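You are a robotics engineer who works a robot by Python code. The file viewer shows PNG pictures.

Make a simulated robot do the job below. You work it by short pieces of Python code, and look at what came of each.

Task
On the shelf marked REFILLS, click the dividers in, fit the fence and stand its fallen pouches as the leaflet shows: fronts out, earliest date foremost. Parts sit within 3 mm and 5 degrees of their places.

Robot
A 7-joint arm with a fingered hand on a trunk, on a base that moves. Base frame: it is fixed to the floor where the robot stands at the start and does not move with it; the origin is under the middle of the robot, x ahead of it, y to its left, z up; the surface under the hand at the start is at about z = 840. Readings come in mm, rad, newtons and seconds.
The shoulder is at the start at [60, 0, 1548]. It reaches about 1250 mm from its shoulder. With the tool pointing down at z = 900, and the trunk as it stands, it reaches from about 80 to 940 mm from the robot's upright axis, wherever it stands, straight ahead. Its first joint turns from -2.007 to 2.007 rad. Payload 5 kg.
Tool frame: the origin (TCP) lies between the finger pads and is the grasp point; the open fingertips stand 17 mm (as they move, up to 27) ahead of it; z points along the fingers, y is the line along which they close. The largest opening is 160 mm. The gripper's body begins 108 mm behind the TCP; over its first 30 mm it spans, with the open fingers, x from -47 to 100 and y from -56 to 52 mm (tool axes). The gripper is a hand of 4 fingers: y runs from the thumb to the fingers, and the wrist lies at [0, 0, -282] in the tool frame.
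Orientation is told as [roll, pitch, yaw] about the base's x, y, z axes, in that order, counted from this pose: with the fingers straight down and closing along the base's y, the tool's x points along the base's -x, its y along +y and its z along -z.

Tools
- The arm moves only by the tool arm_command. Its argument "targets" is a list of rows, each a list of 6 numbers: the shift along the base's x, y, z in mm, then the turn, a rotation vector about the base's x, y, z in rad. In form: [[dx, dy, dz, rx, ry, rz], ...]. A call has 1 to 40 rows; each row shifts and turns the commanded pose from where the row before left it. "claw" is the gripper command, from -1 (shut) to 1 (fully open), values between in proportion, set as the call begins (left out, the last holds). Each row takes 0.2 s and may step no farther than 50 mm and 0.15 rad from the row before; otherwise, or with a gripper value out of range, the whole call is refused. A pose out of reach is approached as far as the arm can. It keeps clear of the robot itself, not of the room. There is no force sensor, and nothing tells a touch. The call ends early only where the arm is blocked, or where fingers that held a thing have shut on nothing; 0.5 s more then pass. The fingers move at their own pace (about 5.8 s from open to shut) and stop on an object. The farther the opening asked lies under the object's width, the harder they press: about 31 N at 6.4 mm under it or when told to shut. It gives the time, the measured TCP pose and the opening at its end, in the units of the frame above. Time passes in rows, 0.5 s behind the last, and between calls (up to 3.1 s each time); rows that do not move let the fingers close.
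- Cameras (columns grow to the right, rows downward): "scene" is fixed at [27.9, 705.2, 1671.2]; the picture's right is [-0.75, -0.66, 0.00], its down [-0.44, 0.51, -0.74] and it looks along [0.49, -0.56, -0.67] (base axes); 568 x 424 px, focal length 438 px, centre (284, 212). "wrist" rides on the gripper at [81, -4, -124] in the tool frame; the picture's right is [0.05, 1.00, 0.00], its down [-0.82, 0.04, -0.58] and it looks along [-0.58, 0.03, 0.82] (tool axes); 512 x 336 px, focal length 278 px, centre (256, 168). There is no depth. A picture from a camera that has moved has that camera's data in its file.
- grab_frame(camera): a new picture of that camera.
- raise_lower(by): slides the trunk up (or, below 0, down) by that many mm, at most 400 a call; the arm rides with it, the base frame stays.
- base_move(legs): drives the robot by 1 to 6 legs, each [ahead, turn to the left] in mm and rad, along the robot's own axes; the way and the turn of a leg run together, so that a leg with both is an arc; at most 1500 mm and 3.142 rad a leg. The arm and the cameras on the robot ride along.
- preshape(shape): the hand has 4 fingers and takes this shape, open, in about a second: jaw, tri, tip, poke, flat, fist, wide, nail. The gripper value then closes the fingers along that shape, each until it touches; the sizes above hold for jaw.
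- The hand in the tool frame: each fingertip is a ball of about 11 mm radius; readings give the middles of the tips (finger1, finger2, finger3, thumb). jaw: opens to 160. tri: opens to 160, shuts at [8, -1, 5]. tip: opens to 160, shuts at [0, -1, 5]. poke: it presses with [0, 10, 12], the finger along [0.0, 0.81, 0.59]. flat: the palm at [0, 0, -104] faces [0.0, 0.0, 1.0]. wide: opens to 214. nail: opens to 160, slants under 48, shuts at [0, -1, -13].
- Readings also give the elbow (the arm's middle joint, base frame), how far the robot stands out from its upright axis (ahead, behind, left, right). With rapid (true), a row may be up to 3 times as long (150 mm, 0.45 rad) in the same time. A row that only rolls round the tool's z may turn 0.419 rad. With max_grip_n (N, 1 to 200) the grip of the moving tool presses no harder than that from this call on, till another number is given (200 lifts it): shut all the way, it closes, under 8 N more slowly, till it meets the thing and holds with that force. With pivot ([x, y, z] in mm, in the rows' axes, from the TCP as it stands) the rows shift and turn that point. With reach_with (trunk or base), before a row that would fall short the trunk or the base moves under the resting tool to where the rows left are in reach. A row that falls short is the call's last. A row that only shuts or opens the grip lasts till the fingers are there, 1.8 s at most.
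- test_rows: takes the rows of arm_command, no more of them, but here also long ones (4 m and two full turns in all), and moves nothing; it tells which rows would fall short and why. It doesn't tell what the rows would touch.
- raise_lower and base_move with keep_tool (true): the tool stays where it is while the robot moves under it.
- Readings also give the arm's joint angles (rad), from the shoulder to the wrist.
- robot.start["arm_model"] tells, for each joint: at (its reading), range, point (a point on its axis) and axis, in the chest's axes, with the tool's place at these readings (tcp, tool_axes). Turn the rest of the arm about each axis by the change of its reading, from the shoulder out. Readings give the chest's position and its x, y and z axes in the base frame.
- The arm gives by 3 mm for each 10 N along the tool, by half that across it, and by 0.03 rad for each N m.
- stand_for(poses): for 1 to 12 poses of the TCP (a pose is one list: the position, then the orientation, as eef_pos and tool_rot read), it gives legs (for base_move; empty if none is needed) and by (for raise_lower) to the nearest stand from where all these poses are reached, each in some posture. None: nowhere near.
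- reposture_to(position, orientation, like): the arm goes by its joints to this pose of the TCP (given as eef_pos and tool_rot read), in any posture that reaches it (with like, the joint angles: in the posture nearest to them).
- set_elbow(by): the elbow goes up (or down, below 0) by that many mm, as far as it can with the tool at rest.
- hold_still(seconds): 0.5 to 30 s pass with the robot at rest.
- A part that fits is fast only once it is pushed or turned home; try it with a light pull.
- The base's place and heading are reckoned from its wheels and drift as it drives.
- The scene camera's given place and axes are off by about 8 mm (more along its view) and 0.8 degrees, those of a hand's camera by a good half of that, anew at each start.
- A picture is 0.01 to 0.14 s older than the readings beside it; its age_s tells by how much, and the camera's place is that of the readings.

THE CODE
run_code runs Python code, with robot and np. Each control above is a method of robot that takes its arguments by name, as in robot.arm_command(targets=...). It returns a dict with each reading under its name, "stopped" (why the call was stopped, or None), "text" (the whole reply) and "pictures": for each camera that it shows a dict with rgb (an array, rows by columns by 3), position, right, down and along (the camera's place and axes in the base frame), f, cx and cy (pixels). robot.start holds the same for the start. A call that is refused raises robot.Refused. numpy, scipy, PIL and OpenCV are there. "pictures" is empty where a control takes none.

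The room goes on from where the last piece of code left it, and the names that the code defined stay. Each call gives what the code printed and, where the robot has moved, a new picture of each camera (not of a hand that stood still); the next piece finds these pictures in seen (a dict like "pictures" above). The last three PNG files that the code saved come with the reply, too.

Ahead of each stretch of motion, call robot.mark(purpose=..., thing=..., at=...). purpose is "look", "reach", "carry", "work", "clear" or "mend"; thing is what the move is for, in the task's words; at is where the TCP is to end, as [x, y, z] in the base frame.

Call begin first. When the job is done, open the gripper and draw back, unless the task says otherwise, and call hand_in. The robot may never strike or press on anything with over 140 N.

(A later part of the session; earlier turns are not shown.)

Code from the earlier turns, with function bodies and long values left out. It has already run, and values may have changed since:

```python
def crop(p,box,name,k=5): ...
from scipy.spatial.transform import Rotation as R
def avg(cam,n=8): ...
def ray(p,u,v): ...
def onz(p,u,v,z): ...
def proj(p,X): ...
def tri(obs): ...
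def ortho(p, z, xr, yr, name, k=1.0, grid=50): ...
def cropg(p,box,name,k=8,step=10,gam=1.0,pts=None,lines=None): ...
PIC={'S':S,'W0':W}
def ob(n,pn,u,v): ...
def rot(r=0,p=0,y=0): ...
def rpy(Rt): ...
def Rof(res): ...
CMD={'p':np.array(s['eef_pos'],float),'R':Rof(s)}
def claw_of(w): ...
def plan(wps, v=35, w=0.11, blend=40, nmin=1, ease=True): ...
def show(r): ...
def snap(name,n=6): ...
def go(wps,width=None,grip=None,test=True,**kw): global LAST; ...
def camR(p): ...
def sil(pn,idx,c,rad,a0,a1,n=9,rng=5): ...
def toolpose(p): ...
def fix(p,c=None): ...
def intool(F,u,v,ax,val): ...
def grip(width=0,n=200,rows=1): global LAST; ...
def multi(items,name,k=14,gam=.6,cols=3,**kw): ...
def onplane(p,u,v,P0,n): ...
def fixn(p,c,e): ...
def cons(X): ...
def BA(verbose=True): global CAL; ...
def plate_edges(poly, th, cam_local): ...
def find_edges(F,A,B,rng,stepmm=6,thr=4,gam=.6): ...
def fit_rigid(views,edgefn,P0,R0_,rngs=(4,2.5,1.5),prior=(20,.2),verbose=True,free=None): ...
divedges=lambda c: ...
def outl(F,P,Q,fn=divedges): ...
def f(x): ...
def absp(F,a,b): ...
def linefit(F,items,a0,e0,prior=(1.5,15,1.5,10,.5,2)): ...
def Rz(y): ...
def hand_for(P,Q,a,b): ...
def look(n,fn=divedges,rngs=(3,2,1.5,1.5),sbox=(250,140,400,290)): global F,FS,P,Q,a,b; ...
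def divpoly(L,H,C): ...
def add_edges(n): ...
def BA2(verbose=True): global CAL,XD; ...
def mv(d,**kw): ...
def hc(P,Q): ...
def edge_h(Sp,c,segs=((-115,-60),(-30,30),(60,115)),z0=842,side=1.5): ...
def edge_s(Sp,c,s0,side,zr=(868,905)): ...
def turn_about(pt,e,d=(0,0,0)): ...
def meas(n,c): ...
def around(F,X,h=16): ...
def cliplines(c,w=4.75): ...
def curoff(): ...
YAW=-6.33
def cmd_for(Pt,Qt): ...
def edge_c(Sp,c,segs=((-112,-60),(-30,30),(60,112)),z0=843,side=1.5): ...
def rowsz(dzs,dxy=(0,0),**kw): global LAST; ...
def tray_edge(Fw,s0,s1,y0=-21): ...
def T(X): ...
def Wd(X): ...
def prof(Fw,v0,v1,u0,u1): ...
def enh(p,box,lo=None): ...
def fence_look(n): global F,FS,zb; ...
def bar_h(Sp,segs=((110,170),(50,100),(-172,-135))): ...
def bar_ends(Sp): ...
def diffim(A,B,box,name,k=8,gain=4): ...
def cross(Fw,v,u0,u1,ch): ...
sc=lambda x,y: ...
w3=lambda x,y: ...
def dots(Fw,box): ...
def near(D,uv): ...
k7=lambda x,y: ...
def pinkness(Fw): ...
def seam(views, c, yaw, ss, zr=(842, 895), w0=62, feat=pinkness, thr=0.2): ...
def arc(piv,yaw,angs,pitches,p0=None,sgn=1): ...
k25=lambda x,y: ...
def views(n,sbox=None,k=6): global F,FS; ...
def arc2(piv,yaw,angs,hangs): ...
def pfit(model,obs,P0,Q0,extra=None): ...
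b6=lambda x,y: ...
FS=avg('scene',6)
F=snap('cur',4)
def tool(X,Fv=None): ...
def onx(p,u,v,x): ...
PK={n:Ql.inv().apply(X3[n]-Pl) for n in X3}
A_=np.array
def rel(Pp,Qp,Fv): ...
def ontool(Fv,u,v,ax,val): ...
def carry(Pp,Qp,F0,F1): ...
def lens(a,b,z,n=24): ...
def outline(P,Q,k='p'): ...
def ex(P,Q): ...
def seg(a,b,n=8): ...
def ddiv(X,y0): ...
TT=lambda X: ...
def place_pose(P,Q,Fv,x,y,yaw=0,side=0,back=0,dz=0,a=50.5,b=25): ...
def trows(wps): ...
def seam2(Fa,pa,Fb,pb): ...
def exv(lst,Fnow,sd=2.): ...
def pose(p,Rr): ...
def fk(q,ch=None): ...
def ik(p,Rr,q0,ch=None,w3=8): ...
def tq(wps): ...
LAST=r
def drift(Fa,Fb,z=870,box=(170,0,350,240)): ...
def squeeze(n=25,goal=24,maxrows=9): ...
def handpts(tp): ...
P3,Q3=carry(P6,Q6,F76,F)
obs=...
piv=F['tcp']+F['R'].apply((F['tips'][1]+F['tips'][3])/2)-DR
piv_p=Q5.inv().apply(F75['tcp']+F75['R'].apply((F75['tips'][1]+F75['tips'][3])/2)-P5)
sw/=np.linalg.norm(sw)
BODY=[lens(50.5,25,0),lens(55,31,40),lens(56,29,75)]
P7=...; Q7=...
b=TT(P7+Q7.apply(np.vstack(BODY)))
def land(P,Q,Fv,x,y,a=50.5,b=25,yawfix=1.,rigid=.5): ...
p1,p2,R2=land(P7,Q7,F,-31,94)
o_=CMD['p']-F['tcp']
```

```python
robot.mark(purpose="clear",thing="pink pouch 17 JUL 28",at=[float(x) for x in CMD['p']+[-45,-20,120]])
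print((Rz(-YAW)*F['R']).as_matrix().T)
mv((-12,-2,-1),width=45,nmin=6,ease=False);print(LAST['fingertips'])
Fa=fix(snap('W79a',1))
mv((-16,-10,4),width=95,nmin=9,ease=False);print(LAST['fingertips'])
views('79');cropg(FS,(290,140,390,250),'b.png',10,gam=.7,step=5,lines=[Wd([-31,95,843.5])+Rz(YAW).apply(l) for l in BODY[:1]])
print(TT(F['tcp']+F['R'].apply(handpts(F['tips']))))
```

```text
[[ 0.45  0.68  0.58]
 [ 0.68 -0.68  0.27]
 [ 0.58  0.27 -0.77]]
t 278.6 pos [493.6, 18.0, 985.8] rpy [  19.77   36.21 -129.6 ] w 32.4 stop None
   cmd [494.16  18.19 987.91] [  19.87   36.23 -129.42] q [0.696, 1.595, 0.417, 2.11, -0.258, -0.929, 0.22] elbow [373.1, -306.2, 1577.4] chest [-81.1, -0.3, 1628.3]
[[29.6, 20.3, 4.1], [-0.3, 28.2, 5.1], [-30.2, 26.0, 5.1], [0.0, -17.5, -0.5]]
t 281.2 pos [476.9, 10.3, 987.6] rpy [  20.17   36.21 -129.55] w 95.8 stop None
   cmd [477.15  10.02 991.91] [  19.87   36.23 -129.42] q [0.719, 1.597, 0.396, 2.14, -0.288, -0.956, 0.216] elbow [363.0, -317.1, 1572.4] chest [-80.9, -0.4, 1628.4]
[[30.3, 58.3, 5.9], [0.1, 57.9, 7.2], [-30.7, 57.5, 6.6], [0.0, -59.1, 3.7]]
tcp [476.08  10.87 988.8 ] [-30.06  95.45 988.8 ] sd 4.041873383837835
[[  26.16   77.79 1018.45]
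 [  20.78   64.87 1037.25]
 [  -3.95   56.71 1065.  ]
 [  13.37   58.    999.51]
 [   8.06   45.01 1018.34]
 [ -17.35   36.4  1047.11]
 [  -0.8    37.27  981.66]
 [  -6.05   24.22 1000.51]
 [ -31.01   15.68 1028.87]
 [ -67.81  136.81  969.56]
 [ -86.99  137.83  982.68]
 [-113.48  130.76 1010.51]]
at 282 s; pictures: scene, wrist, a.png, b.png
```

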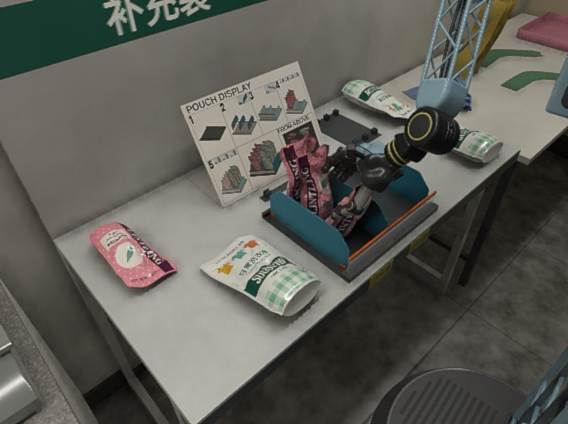

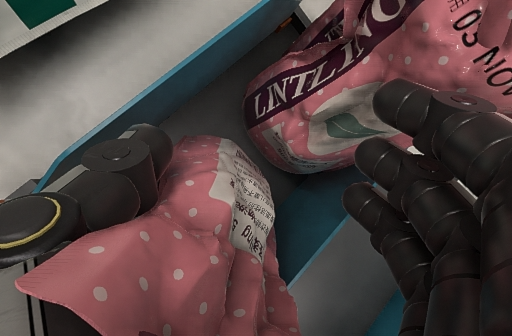

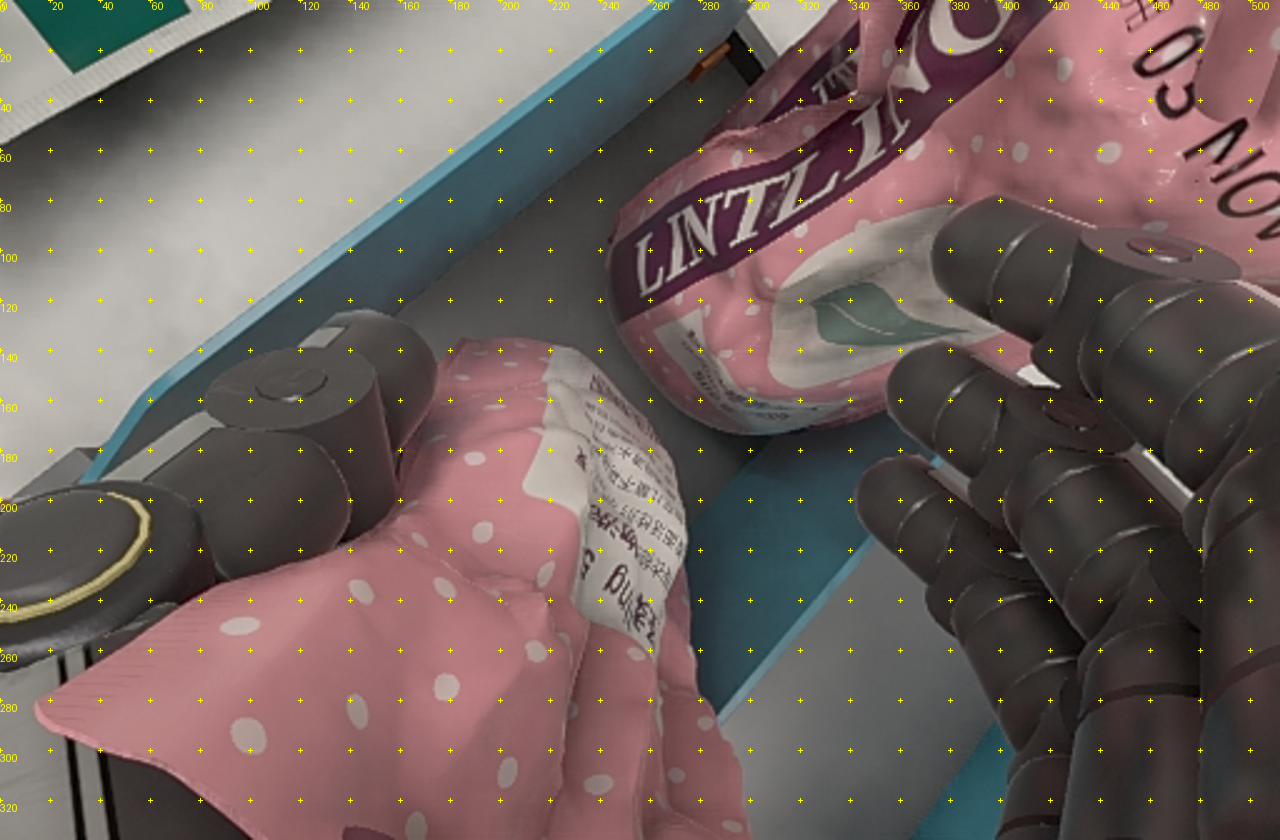

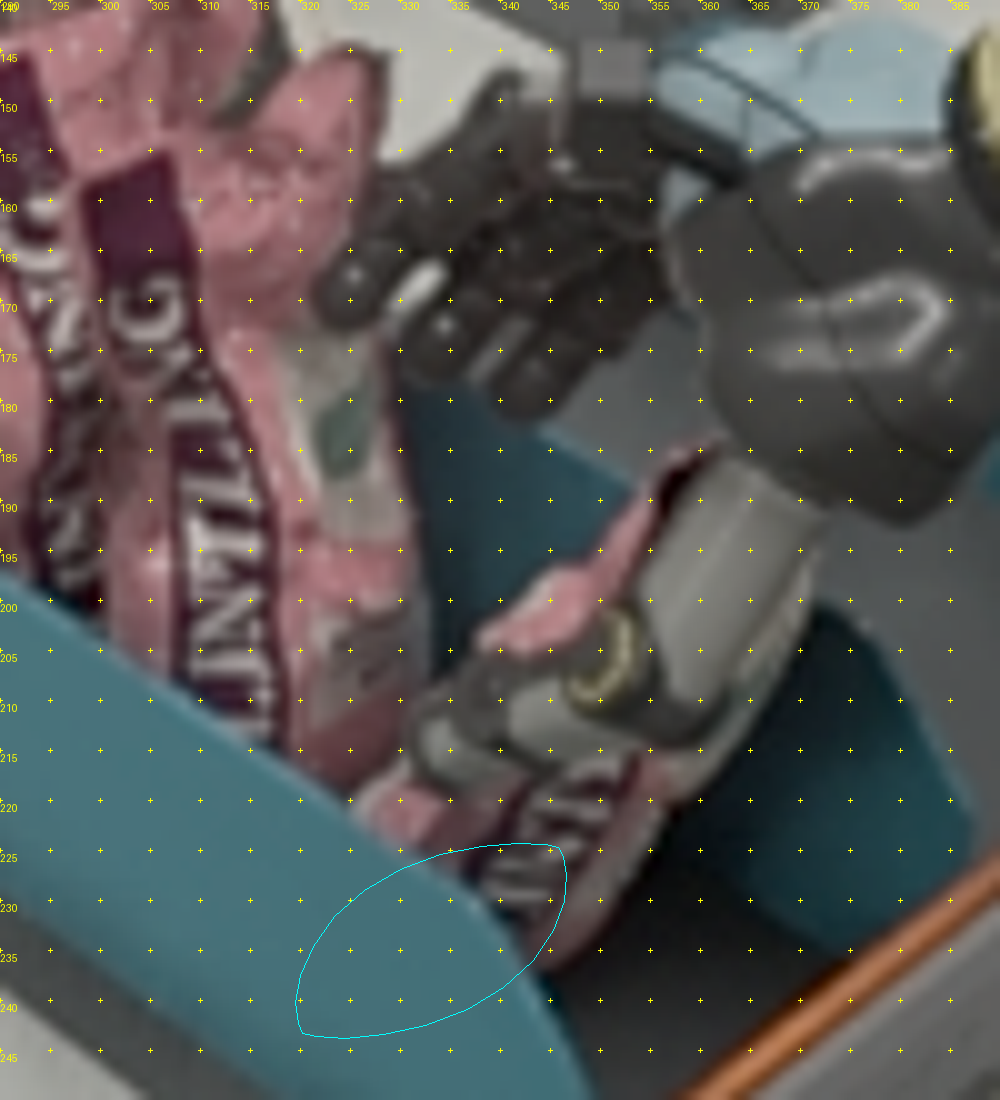

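```python
views('80');cropg(Fa,(0,0,512,336),'c.png',2.5,step=20,gam=.7)
cropg(FS,(290,140,390,250),'b.png',10,gam=.6,step=5,lines=[Wd([-31,88,853])+(Rz(YAW)*R.from_euler('y',-22,degrees=True)).apply(l) for l in BODY])
cropg(F,(0,0,512,336),'a.png',2.5,step=20,gam=.7,lines=[Wd([-31,88,853])+(Rz(YAW)*R.from_euler('y',-22,degrees=True)).apply(l) for l in BODY])
```

```text
tcp [476.07  10.99 988.89] [-30.09  95.57 988.89] sd 1.4026428501722186
at 282 s; pictures: c.png, b.png, a.png
```

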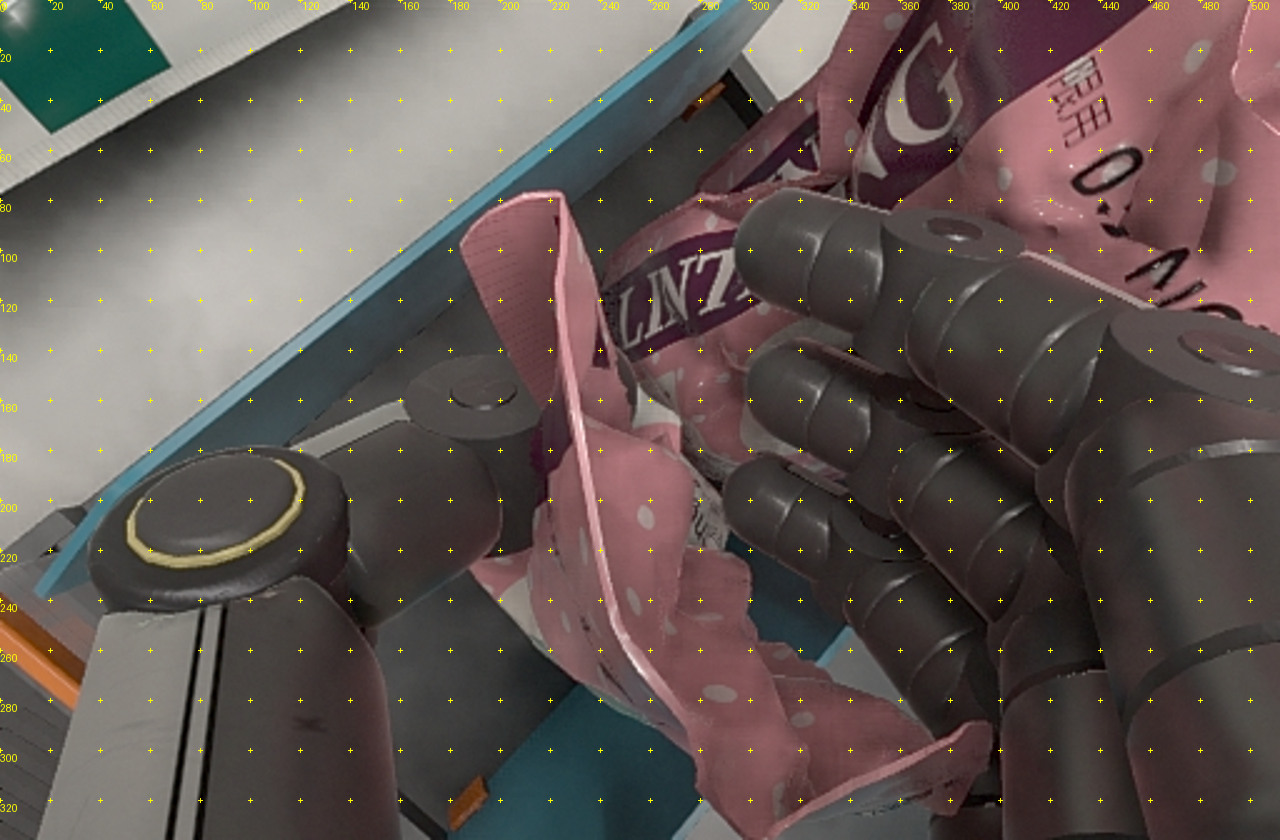

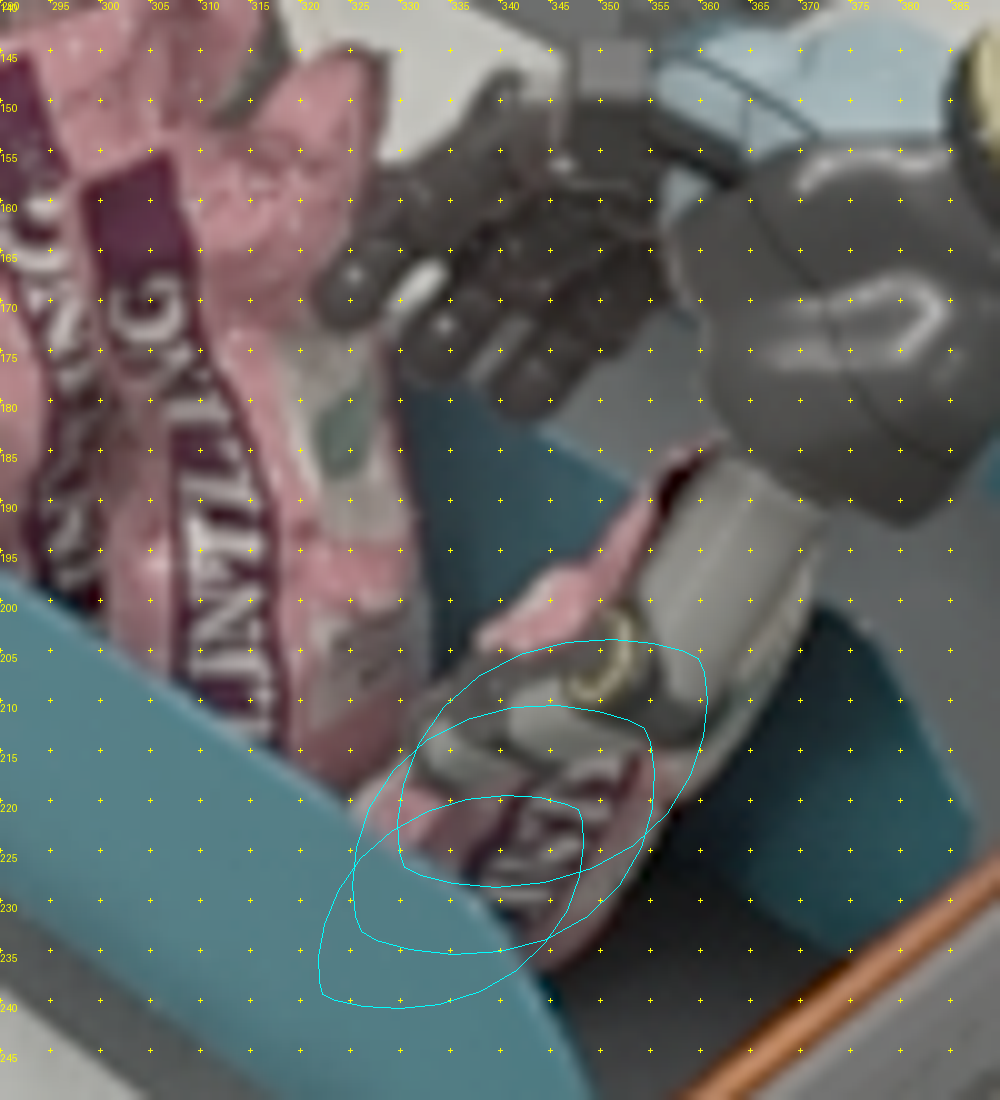

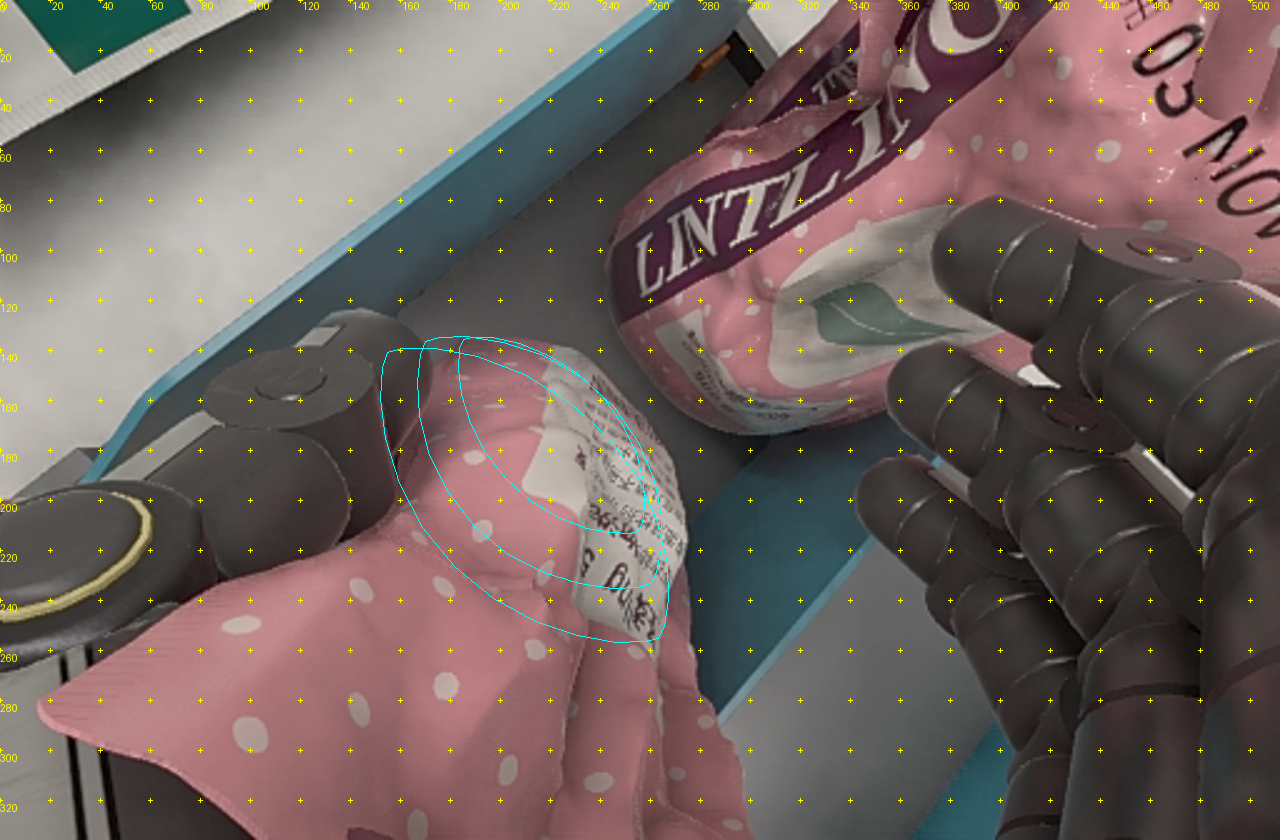

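```python
F80=F;S80=FS;F78=fix(PIC['W78']);S78=fix(PIC['S78']);F79a=Fa
def mdl(x,y,lean,side=0,yaw=0):
    Q=Rz(YAW+yaw)*R.from_euler('xy',[side,lean],degrees=True);z=843.5-Q.apply(BODY[0])[:,2].min()
    return [Wd([x,y,z])+Q.apply(l) for l in BODY+[lens(56,20,120),A_([[0,50,0],[0,63,215],[0,-63,205],[0,-50,0]])]]
cropg(F79a,(100,40,420,336),'a.png',3.5,step=20,gam=.6,lines=mdl(-30,86,0))
cropg(F80,(0,60,340,336),'c.png',3.5,step=20,gam=.6,lines=mdl(-32,84,-24))
print('TL78',T(tri([(F78,230,58),(S78,315,180)])[0]),tri([(F78,230,58),(S78,315,180)])[1])
print('TL80',T(tri([(F80,14,283),(S80,353,186)])[0]),tri([(F80,14,283),(S80,353,186)])[1])
obs=[(S78,n,A_(uv),s) for n,uv,s in [('Nc',(338.3,219),2),('LabTL',(340.5,224),2)]]
for l,s in [(0,0),(-8,-5),(-8,0)]:
    Q=Rz(YAW)*R.from_euler('xy',[s,l],degrees=True);z=843.5-Q.apply(BODY[0])[:,2].min();print(l,s,proj(S78,Wd([-30,86,z])+Q.apply([PK['Nc'],PK['LabTL'],PK['LabBL']])).ravel())
cropg(S78,(305,170,370,250),'b.png',13,gam=.6,step=5,lines=mdl(-30,86,0))
```

```text
TL78 [  -2.12  144.7  1035.7 ] [array([ 1.1, -1.9]), array([0.2, 0.2])]
TL80 [ -98.97  125.22 1064.03] [array([ 0.9, -7.4]), array([ 0.5, -0.1])]
0 0 [336.69 215.9  339.86 217.27 340.75 227.72]
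-8 -5 [338.15 219.96 341.2  220.71 341.44 229.85]
-8 0 [340.33 218.33 343.07 219.48 342.53 229.19]
at 282 s; pictures: a.png, c.png, b.png
```

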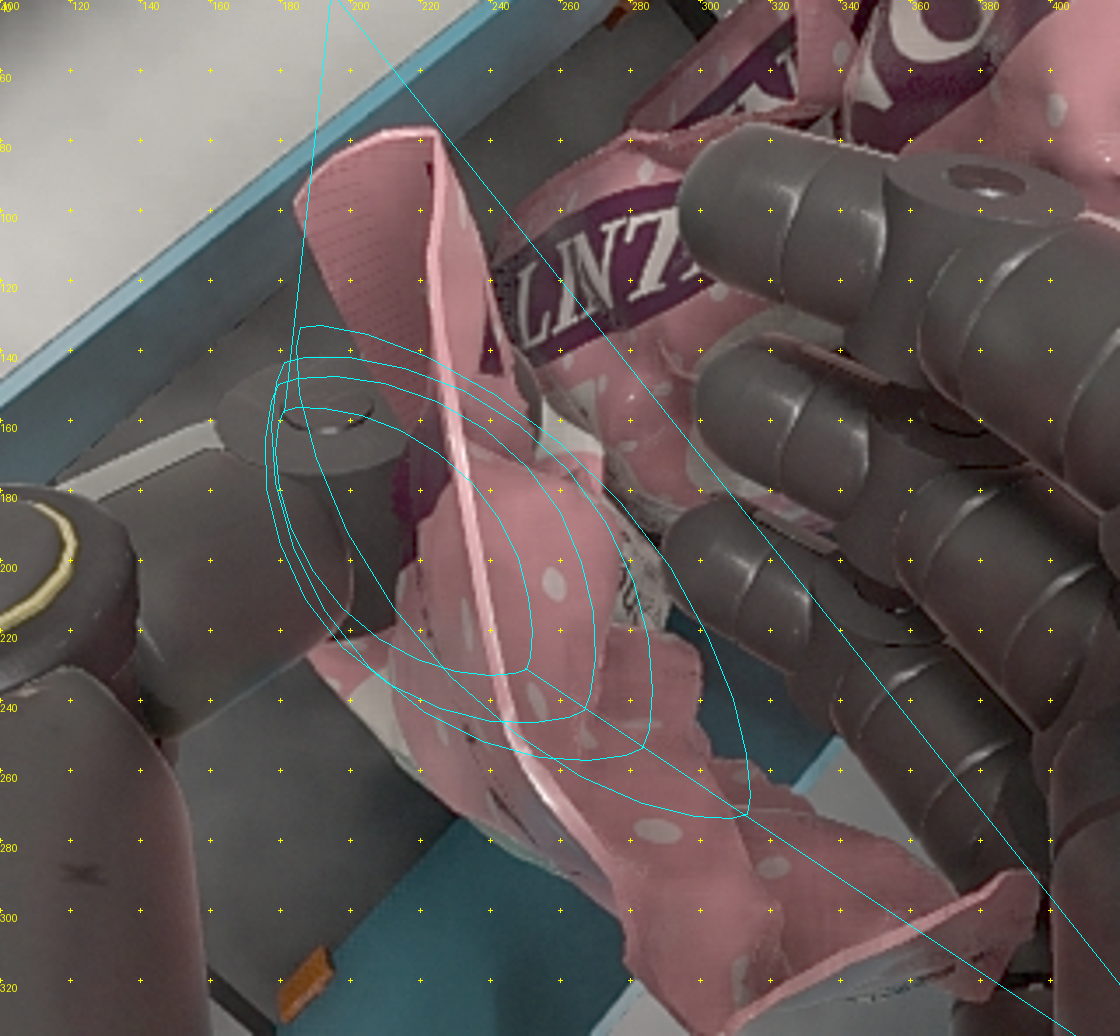

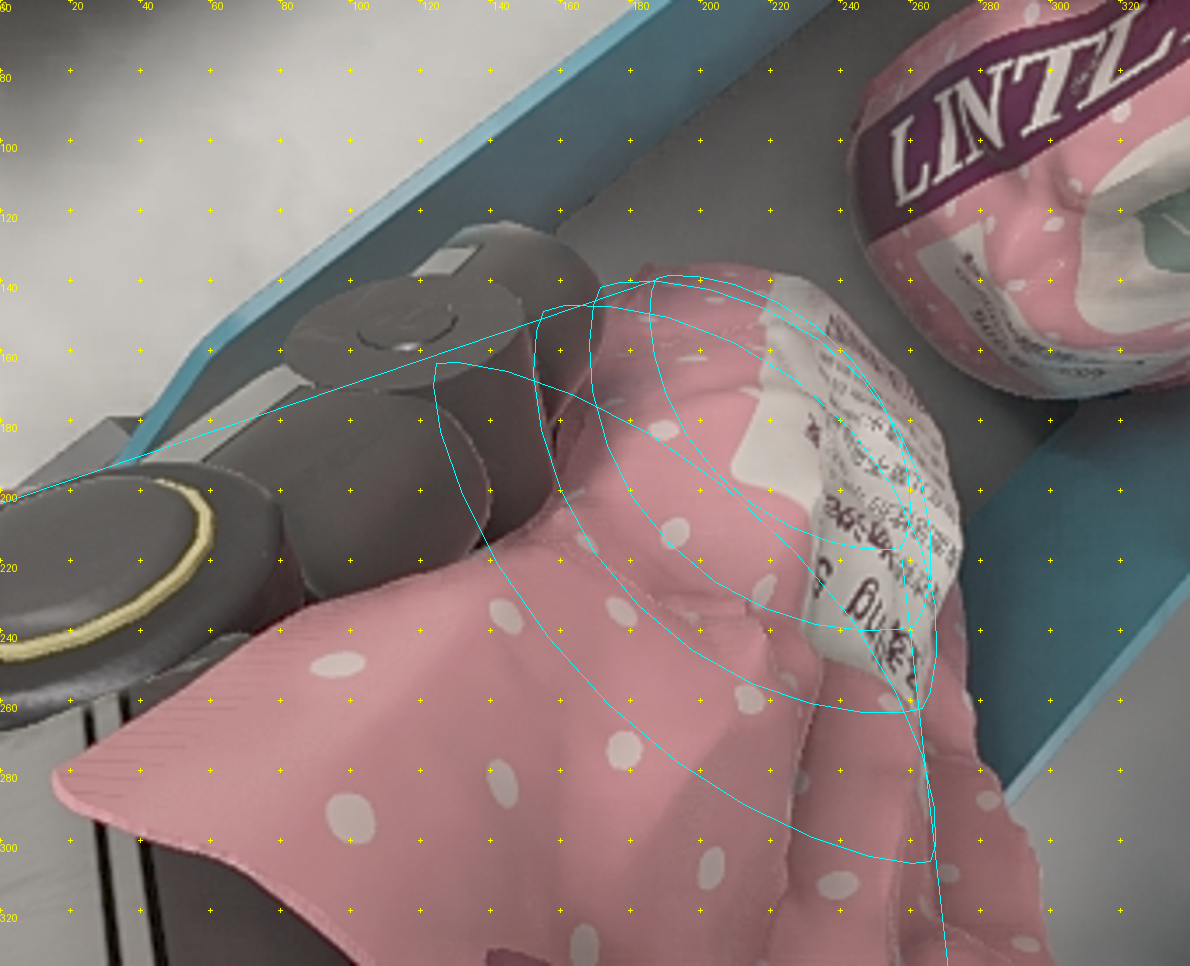

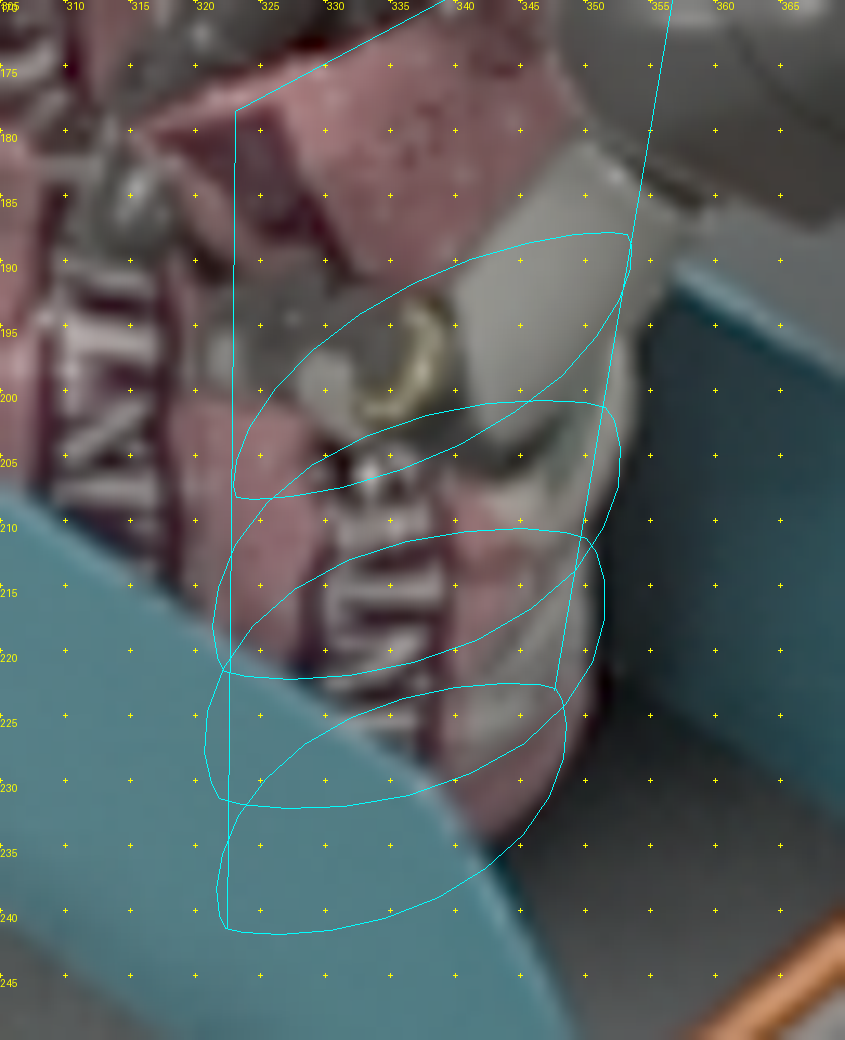

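```python
c0=CMD['p']+CMD['R'].apply([0,-72,-36]);Rn=Rz(-20)*CMD['R']
pA=c0+Rz(YAW).apply([4,-3,2])-Rn.apply([0,-91,-38]);pB=pA+Rz(YAW).apply([36,0,0])
tp=A_([[30,91,6],[0,91,6],[-30,91,6],[0,-93,4.]])
print(T(pA),T(pB));print(TT(pB+Rn.apply(handpts(tp))))
robot.mark(purpose="mend",thing="pink pouch 17 JUL 28",at=[float(x) for x in pB])
go([(pA,Rn)],width=160,nmin=10,ease=False);print(LAST['fingertips'])
Fa=fix(snap('W81a',1))
assert LAST['gripper_width']>150
go([(pB,None)],v=4)
views('81');cropg(FS,(290,140,390,250),'b.png',10,gam=.6,step=5,lines=mdl(-30,86,0)[:1]);cropg(Fa,(0,0,512,336),'c.png',2,step=20,gam=.7)
```

```text
[-33.49  53.68 997.6 ] [  2.51  53.68 997.6 ]
[[  62.53  -10.83 1035.74]
 [  49.94  -14.36 1052.37]
 [  19.42   -4.03 1077.21]
 [  43.18  -25.36 1018.01]
 [  30.59  -28.9  1034.64]
 [   0.07  -18.56 1059.48]
 [  23.83  -39.89 1000.27]
 [  11.24  -43.43 1016.91]
 [ -19.28  -33.1  1041.75]
 [ -32.48  135.08  969.07]
 [ -50.14  142.5   982.26]
 [ -69.38  127.   1015.96]]
t 284.5 pos [466.8, -30.2, 995.1] rpy [  19.6    36.33 -149.37] w 159.9 stop None
   cmd [468.07 -30.27 997.6 ] [  19.87   36.23 -149.42] q [0.787, 1.649, 0.452, 2.185, -0.105, -1.169, 0.281] elbow [345.5, -335.1, 1552.6] chest [-80.9, -0.3, 1628.6]
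[[30.0, 90.8, 5.6], [0.1, 91.4, 5.5], [-30.5, 91.1, 6.1], [0.1, -90.1, 5.4]]
t 287.7 pos [502.6, -34.4, 994.1] rpy [  19.71   36.38 -149.89] w 159.9 stop None
   cmd [503.85 -34.24 997.6 ] [  19.87   36.23 -149.42] q [0.766, 1.627, 0.483, 2.131, -0.059, -1.108, 0.283] elbow [353.1, -327.4, 1563.9] chest [-80.9, -0.3, 1628.6]
tcp [501.72 -34.12 994.99] [  0.38  53.56 994.99] sd 3.6982971720752977
at 288 s; pictures: scene, wrist, a.png, b.png, c.png
```

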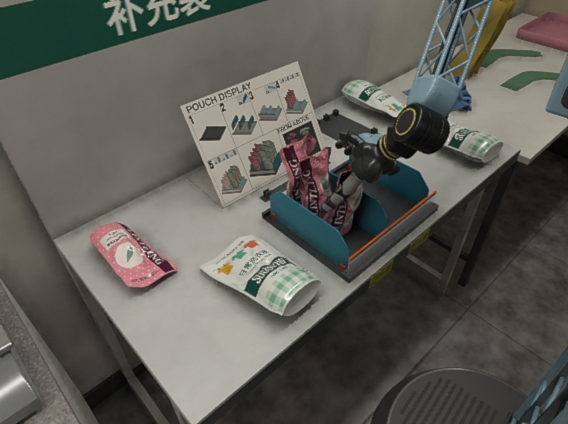

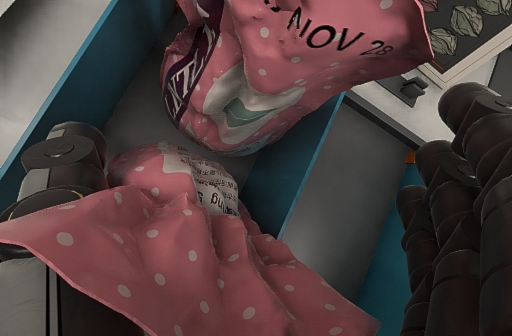

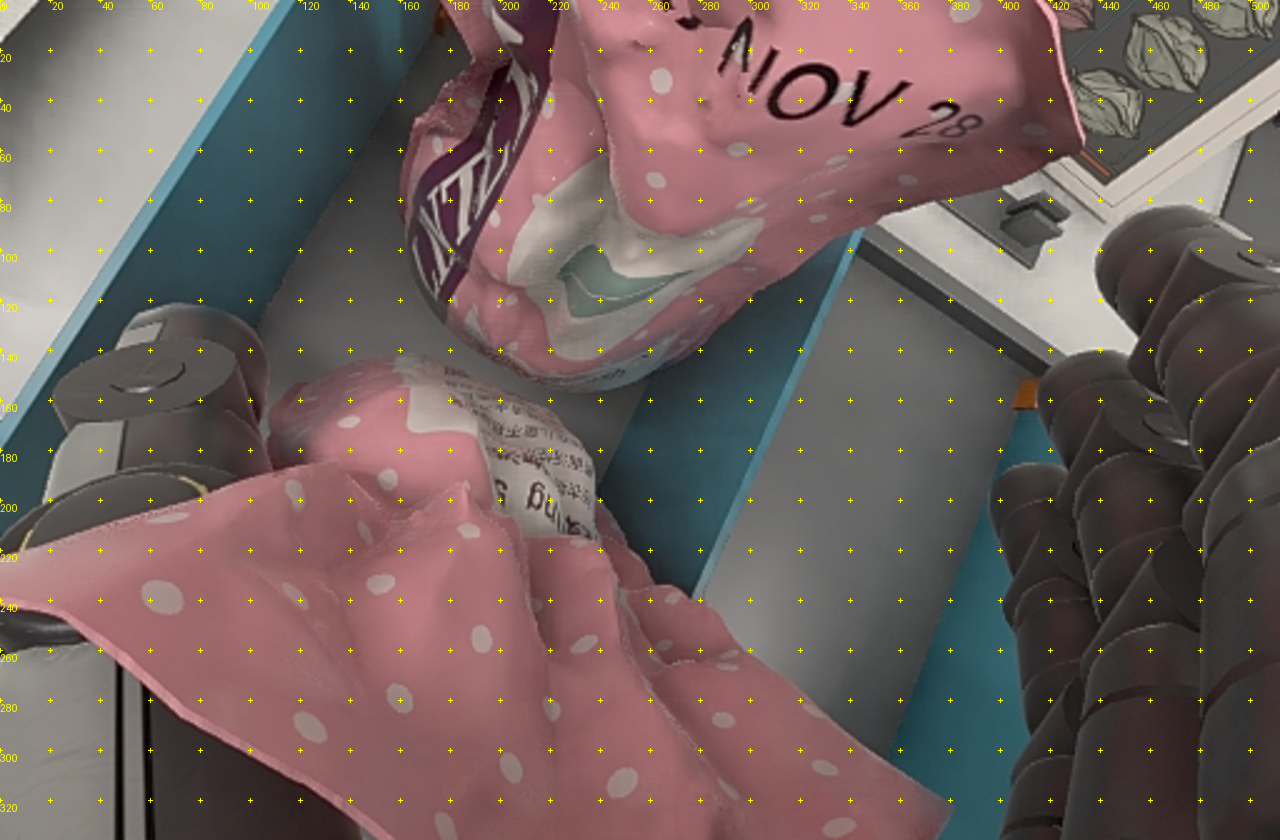

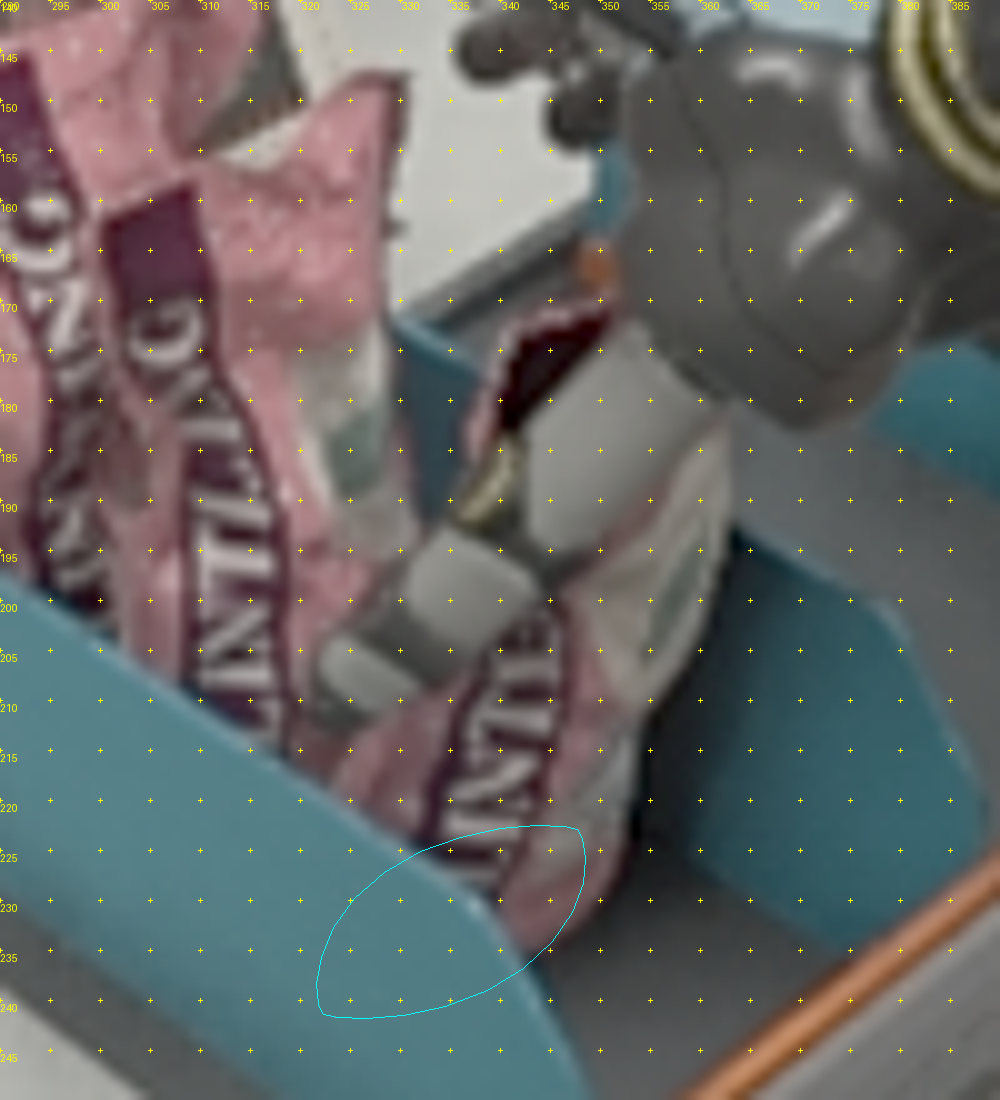

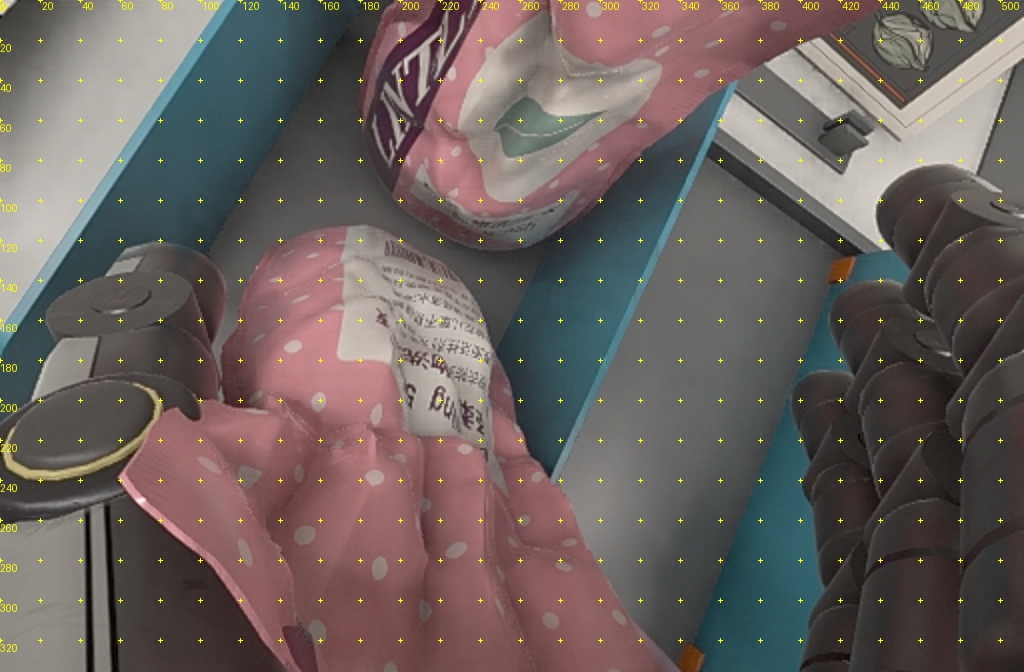

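```python
mv((26,7,2),v=4)
views('82');cropg(FS,(290,140,390,250),'b.png',10,gam=.6,step=5,lines=mdl(-30,84,0));cropg(F,(0,0,512,336),'a.png',2.5,step=20,gam=.6,lines=mdl(-30,84,0))
```

```text
t 290.0 pos [530.0, -31.8, 996.5] rpy [  19.71   36.38 -149.77] w 159.5 stop None
   cmd [530.46 -30.15 999.6 ] [  19.87   36.23 -149.42] q [0.738, 1.611, 0.508, 2.091, -0.019, -1.066, 0.279] elbow [362.9, -318.4, 1572.3] chest [-80.9, -0.4, 1628.6]
tcp [529.69 -31.01 998.  ] [ 27.83  59.73 998.  ] sd 0.8693868854218818
at 290 s; pictures: scene, wrist, b.png, a.png
```

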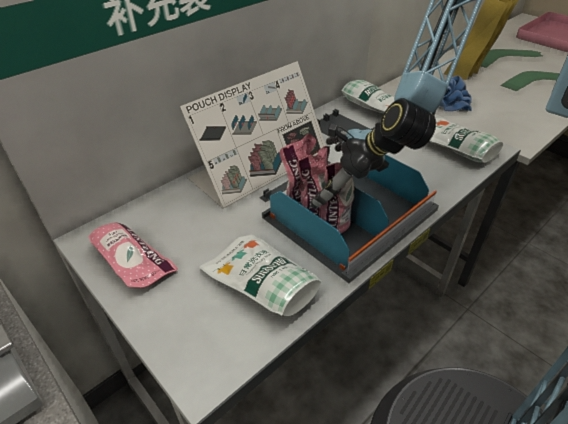

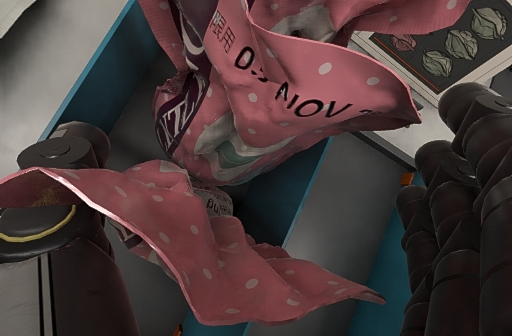

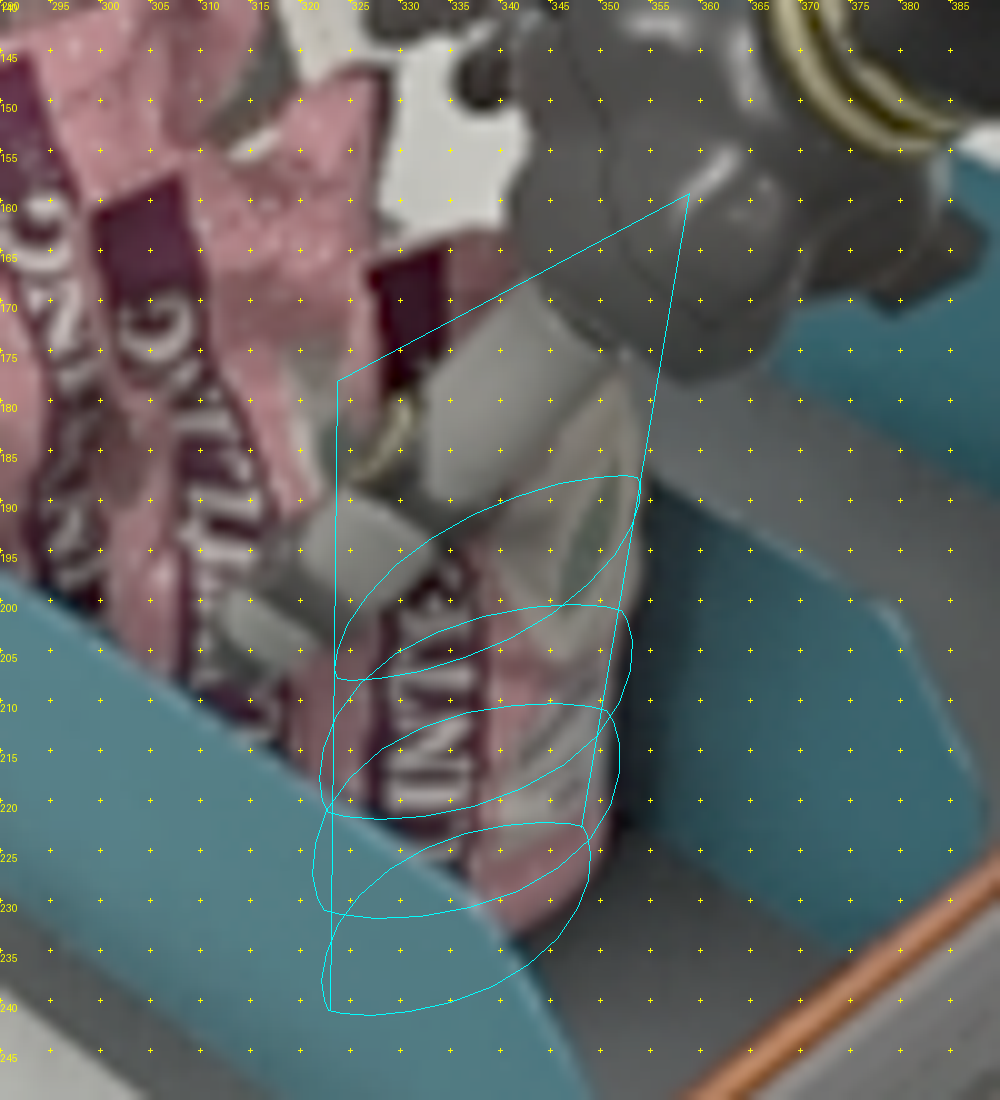

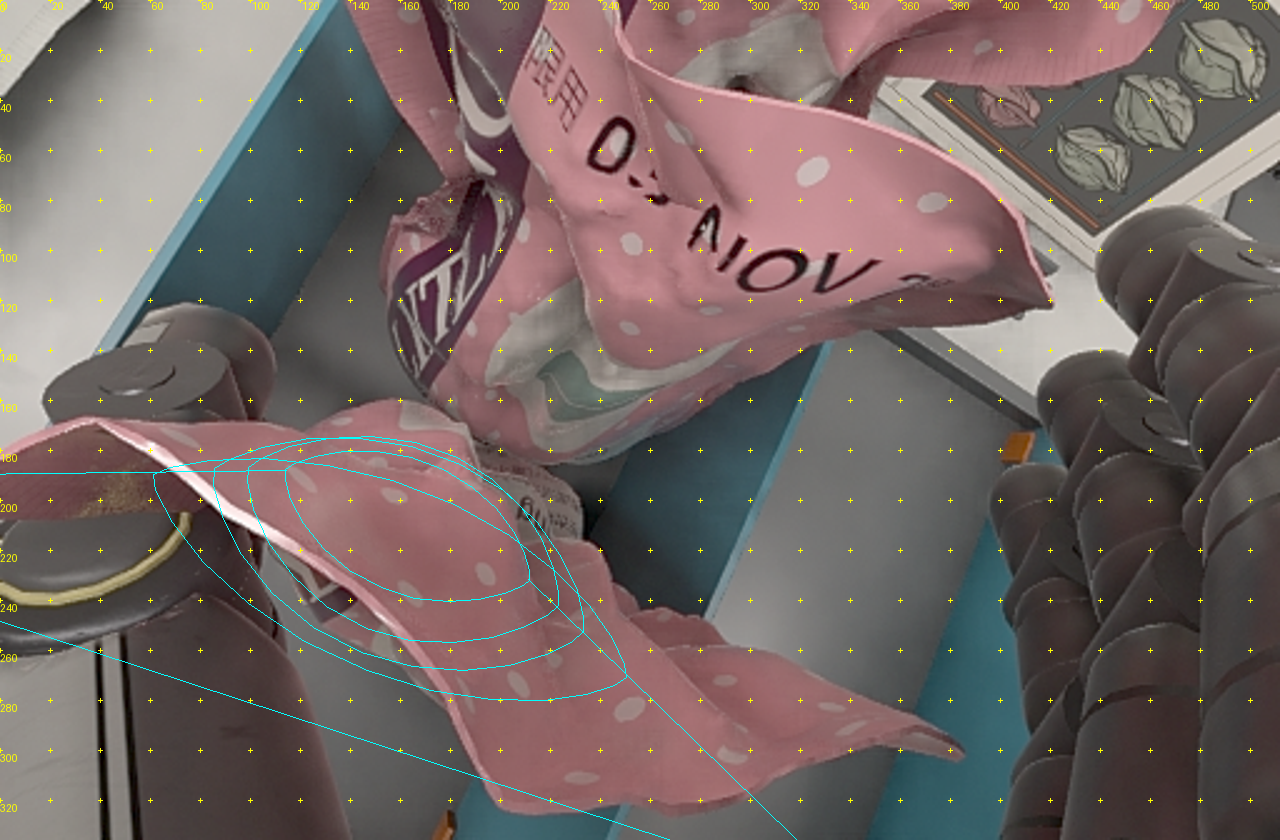

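```python
F82=F;S82=FS
robot.mark(purpose="clear",thing="pink pouch 17 JUL 28",at=[float(x) for x in CMD['p']+[-70,40,110]])
mv((-18,10,5),v=3)
views('83');cropg(FS,(290,140,390,250),'b.png',10,gam=.6,step=5,lines=mdl(-26,82,0)[:1]);cropg(F,(0,0,512,336),'a.png',2.5,step=20,gam=.6,lines=mdl(-26,82,0))
```

```text
t 292.1 pos [514.2, -18.2, 1000.7] rpy [  19.82   36.38 -149.77] w 159.6 stop None
   cmd [ 513.67  -18.23 1004.6 ] [  19.87   36.23 -149.42] q [0.735, 1.62, 0.51, 2.129, -0.019, -1.115, 0.276] elbow [359.4, -312.5, 1565.8] chest [-80.6, -1.4, 1629.1]
tcp [ 514.74  -19.16 1000.8 ] [  11.67   69.87 1000.8 ] sd 4.392225948559707
at 292 s; pictures: scene, wrist, b.png, a.png
```

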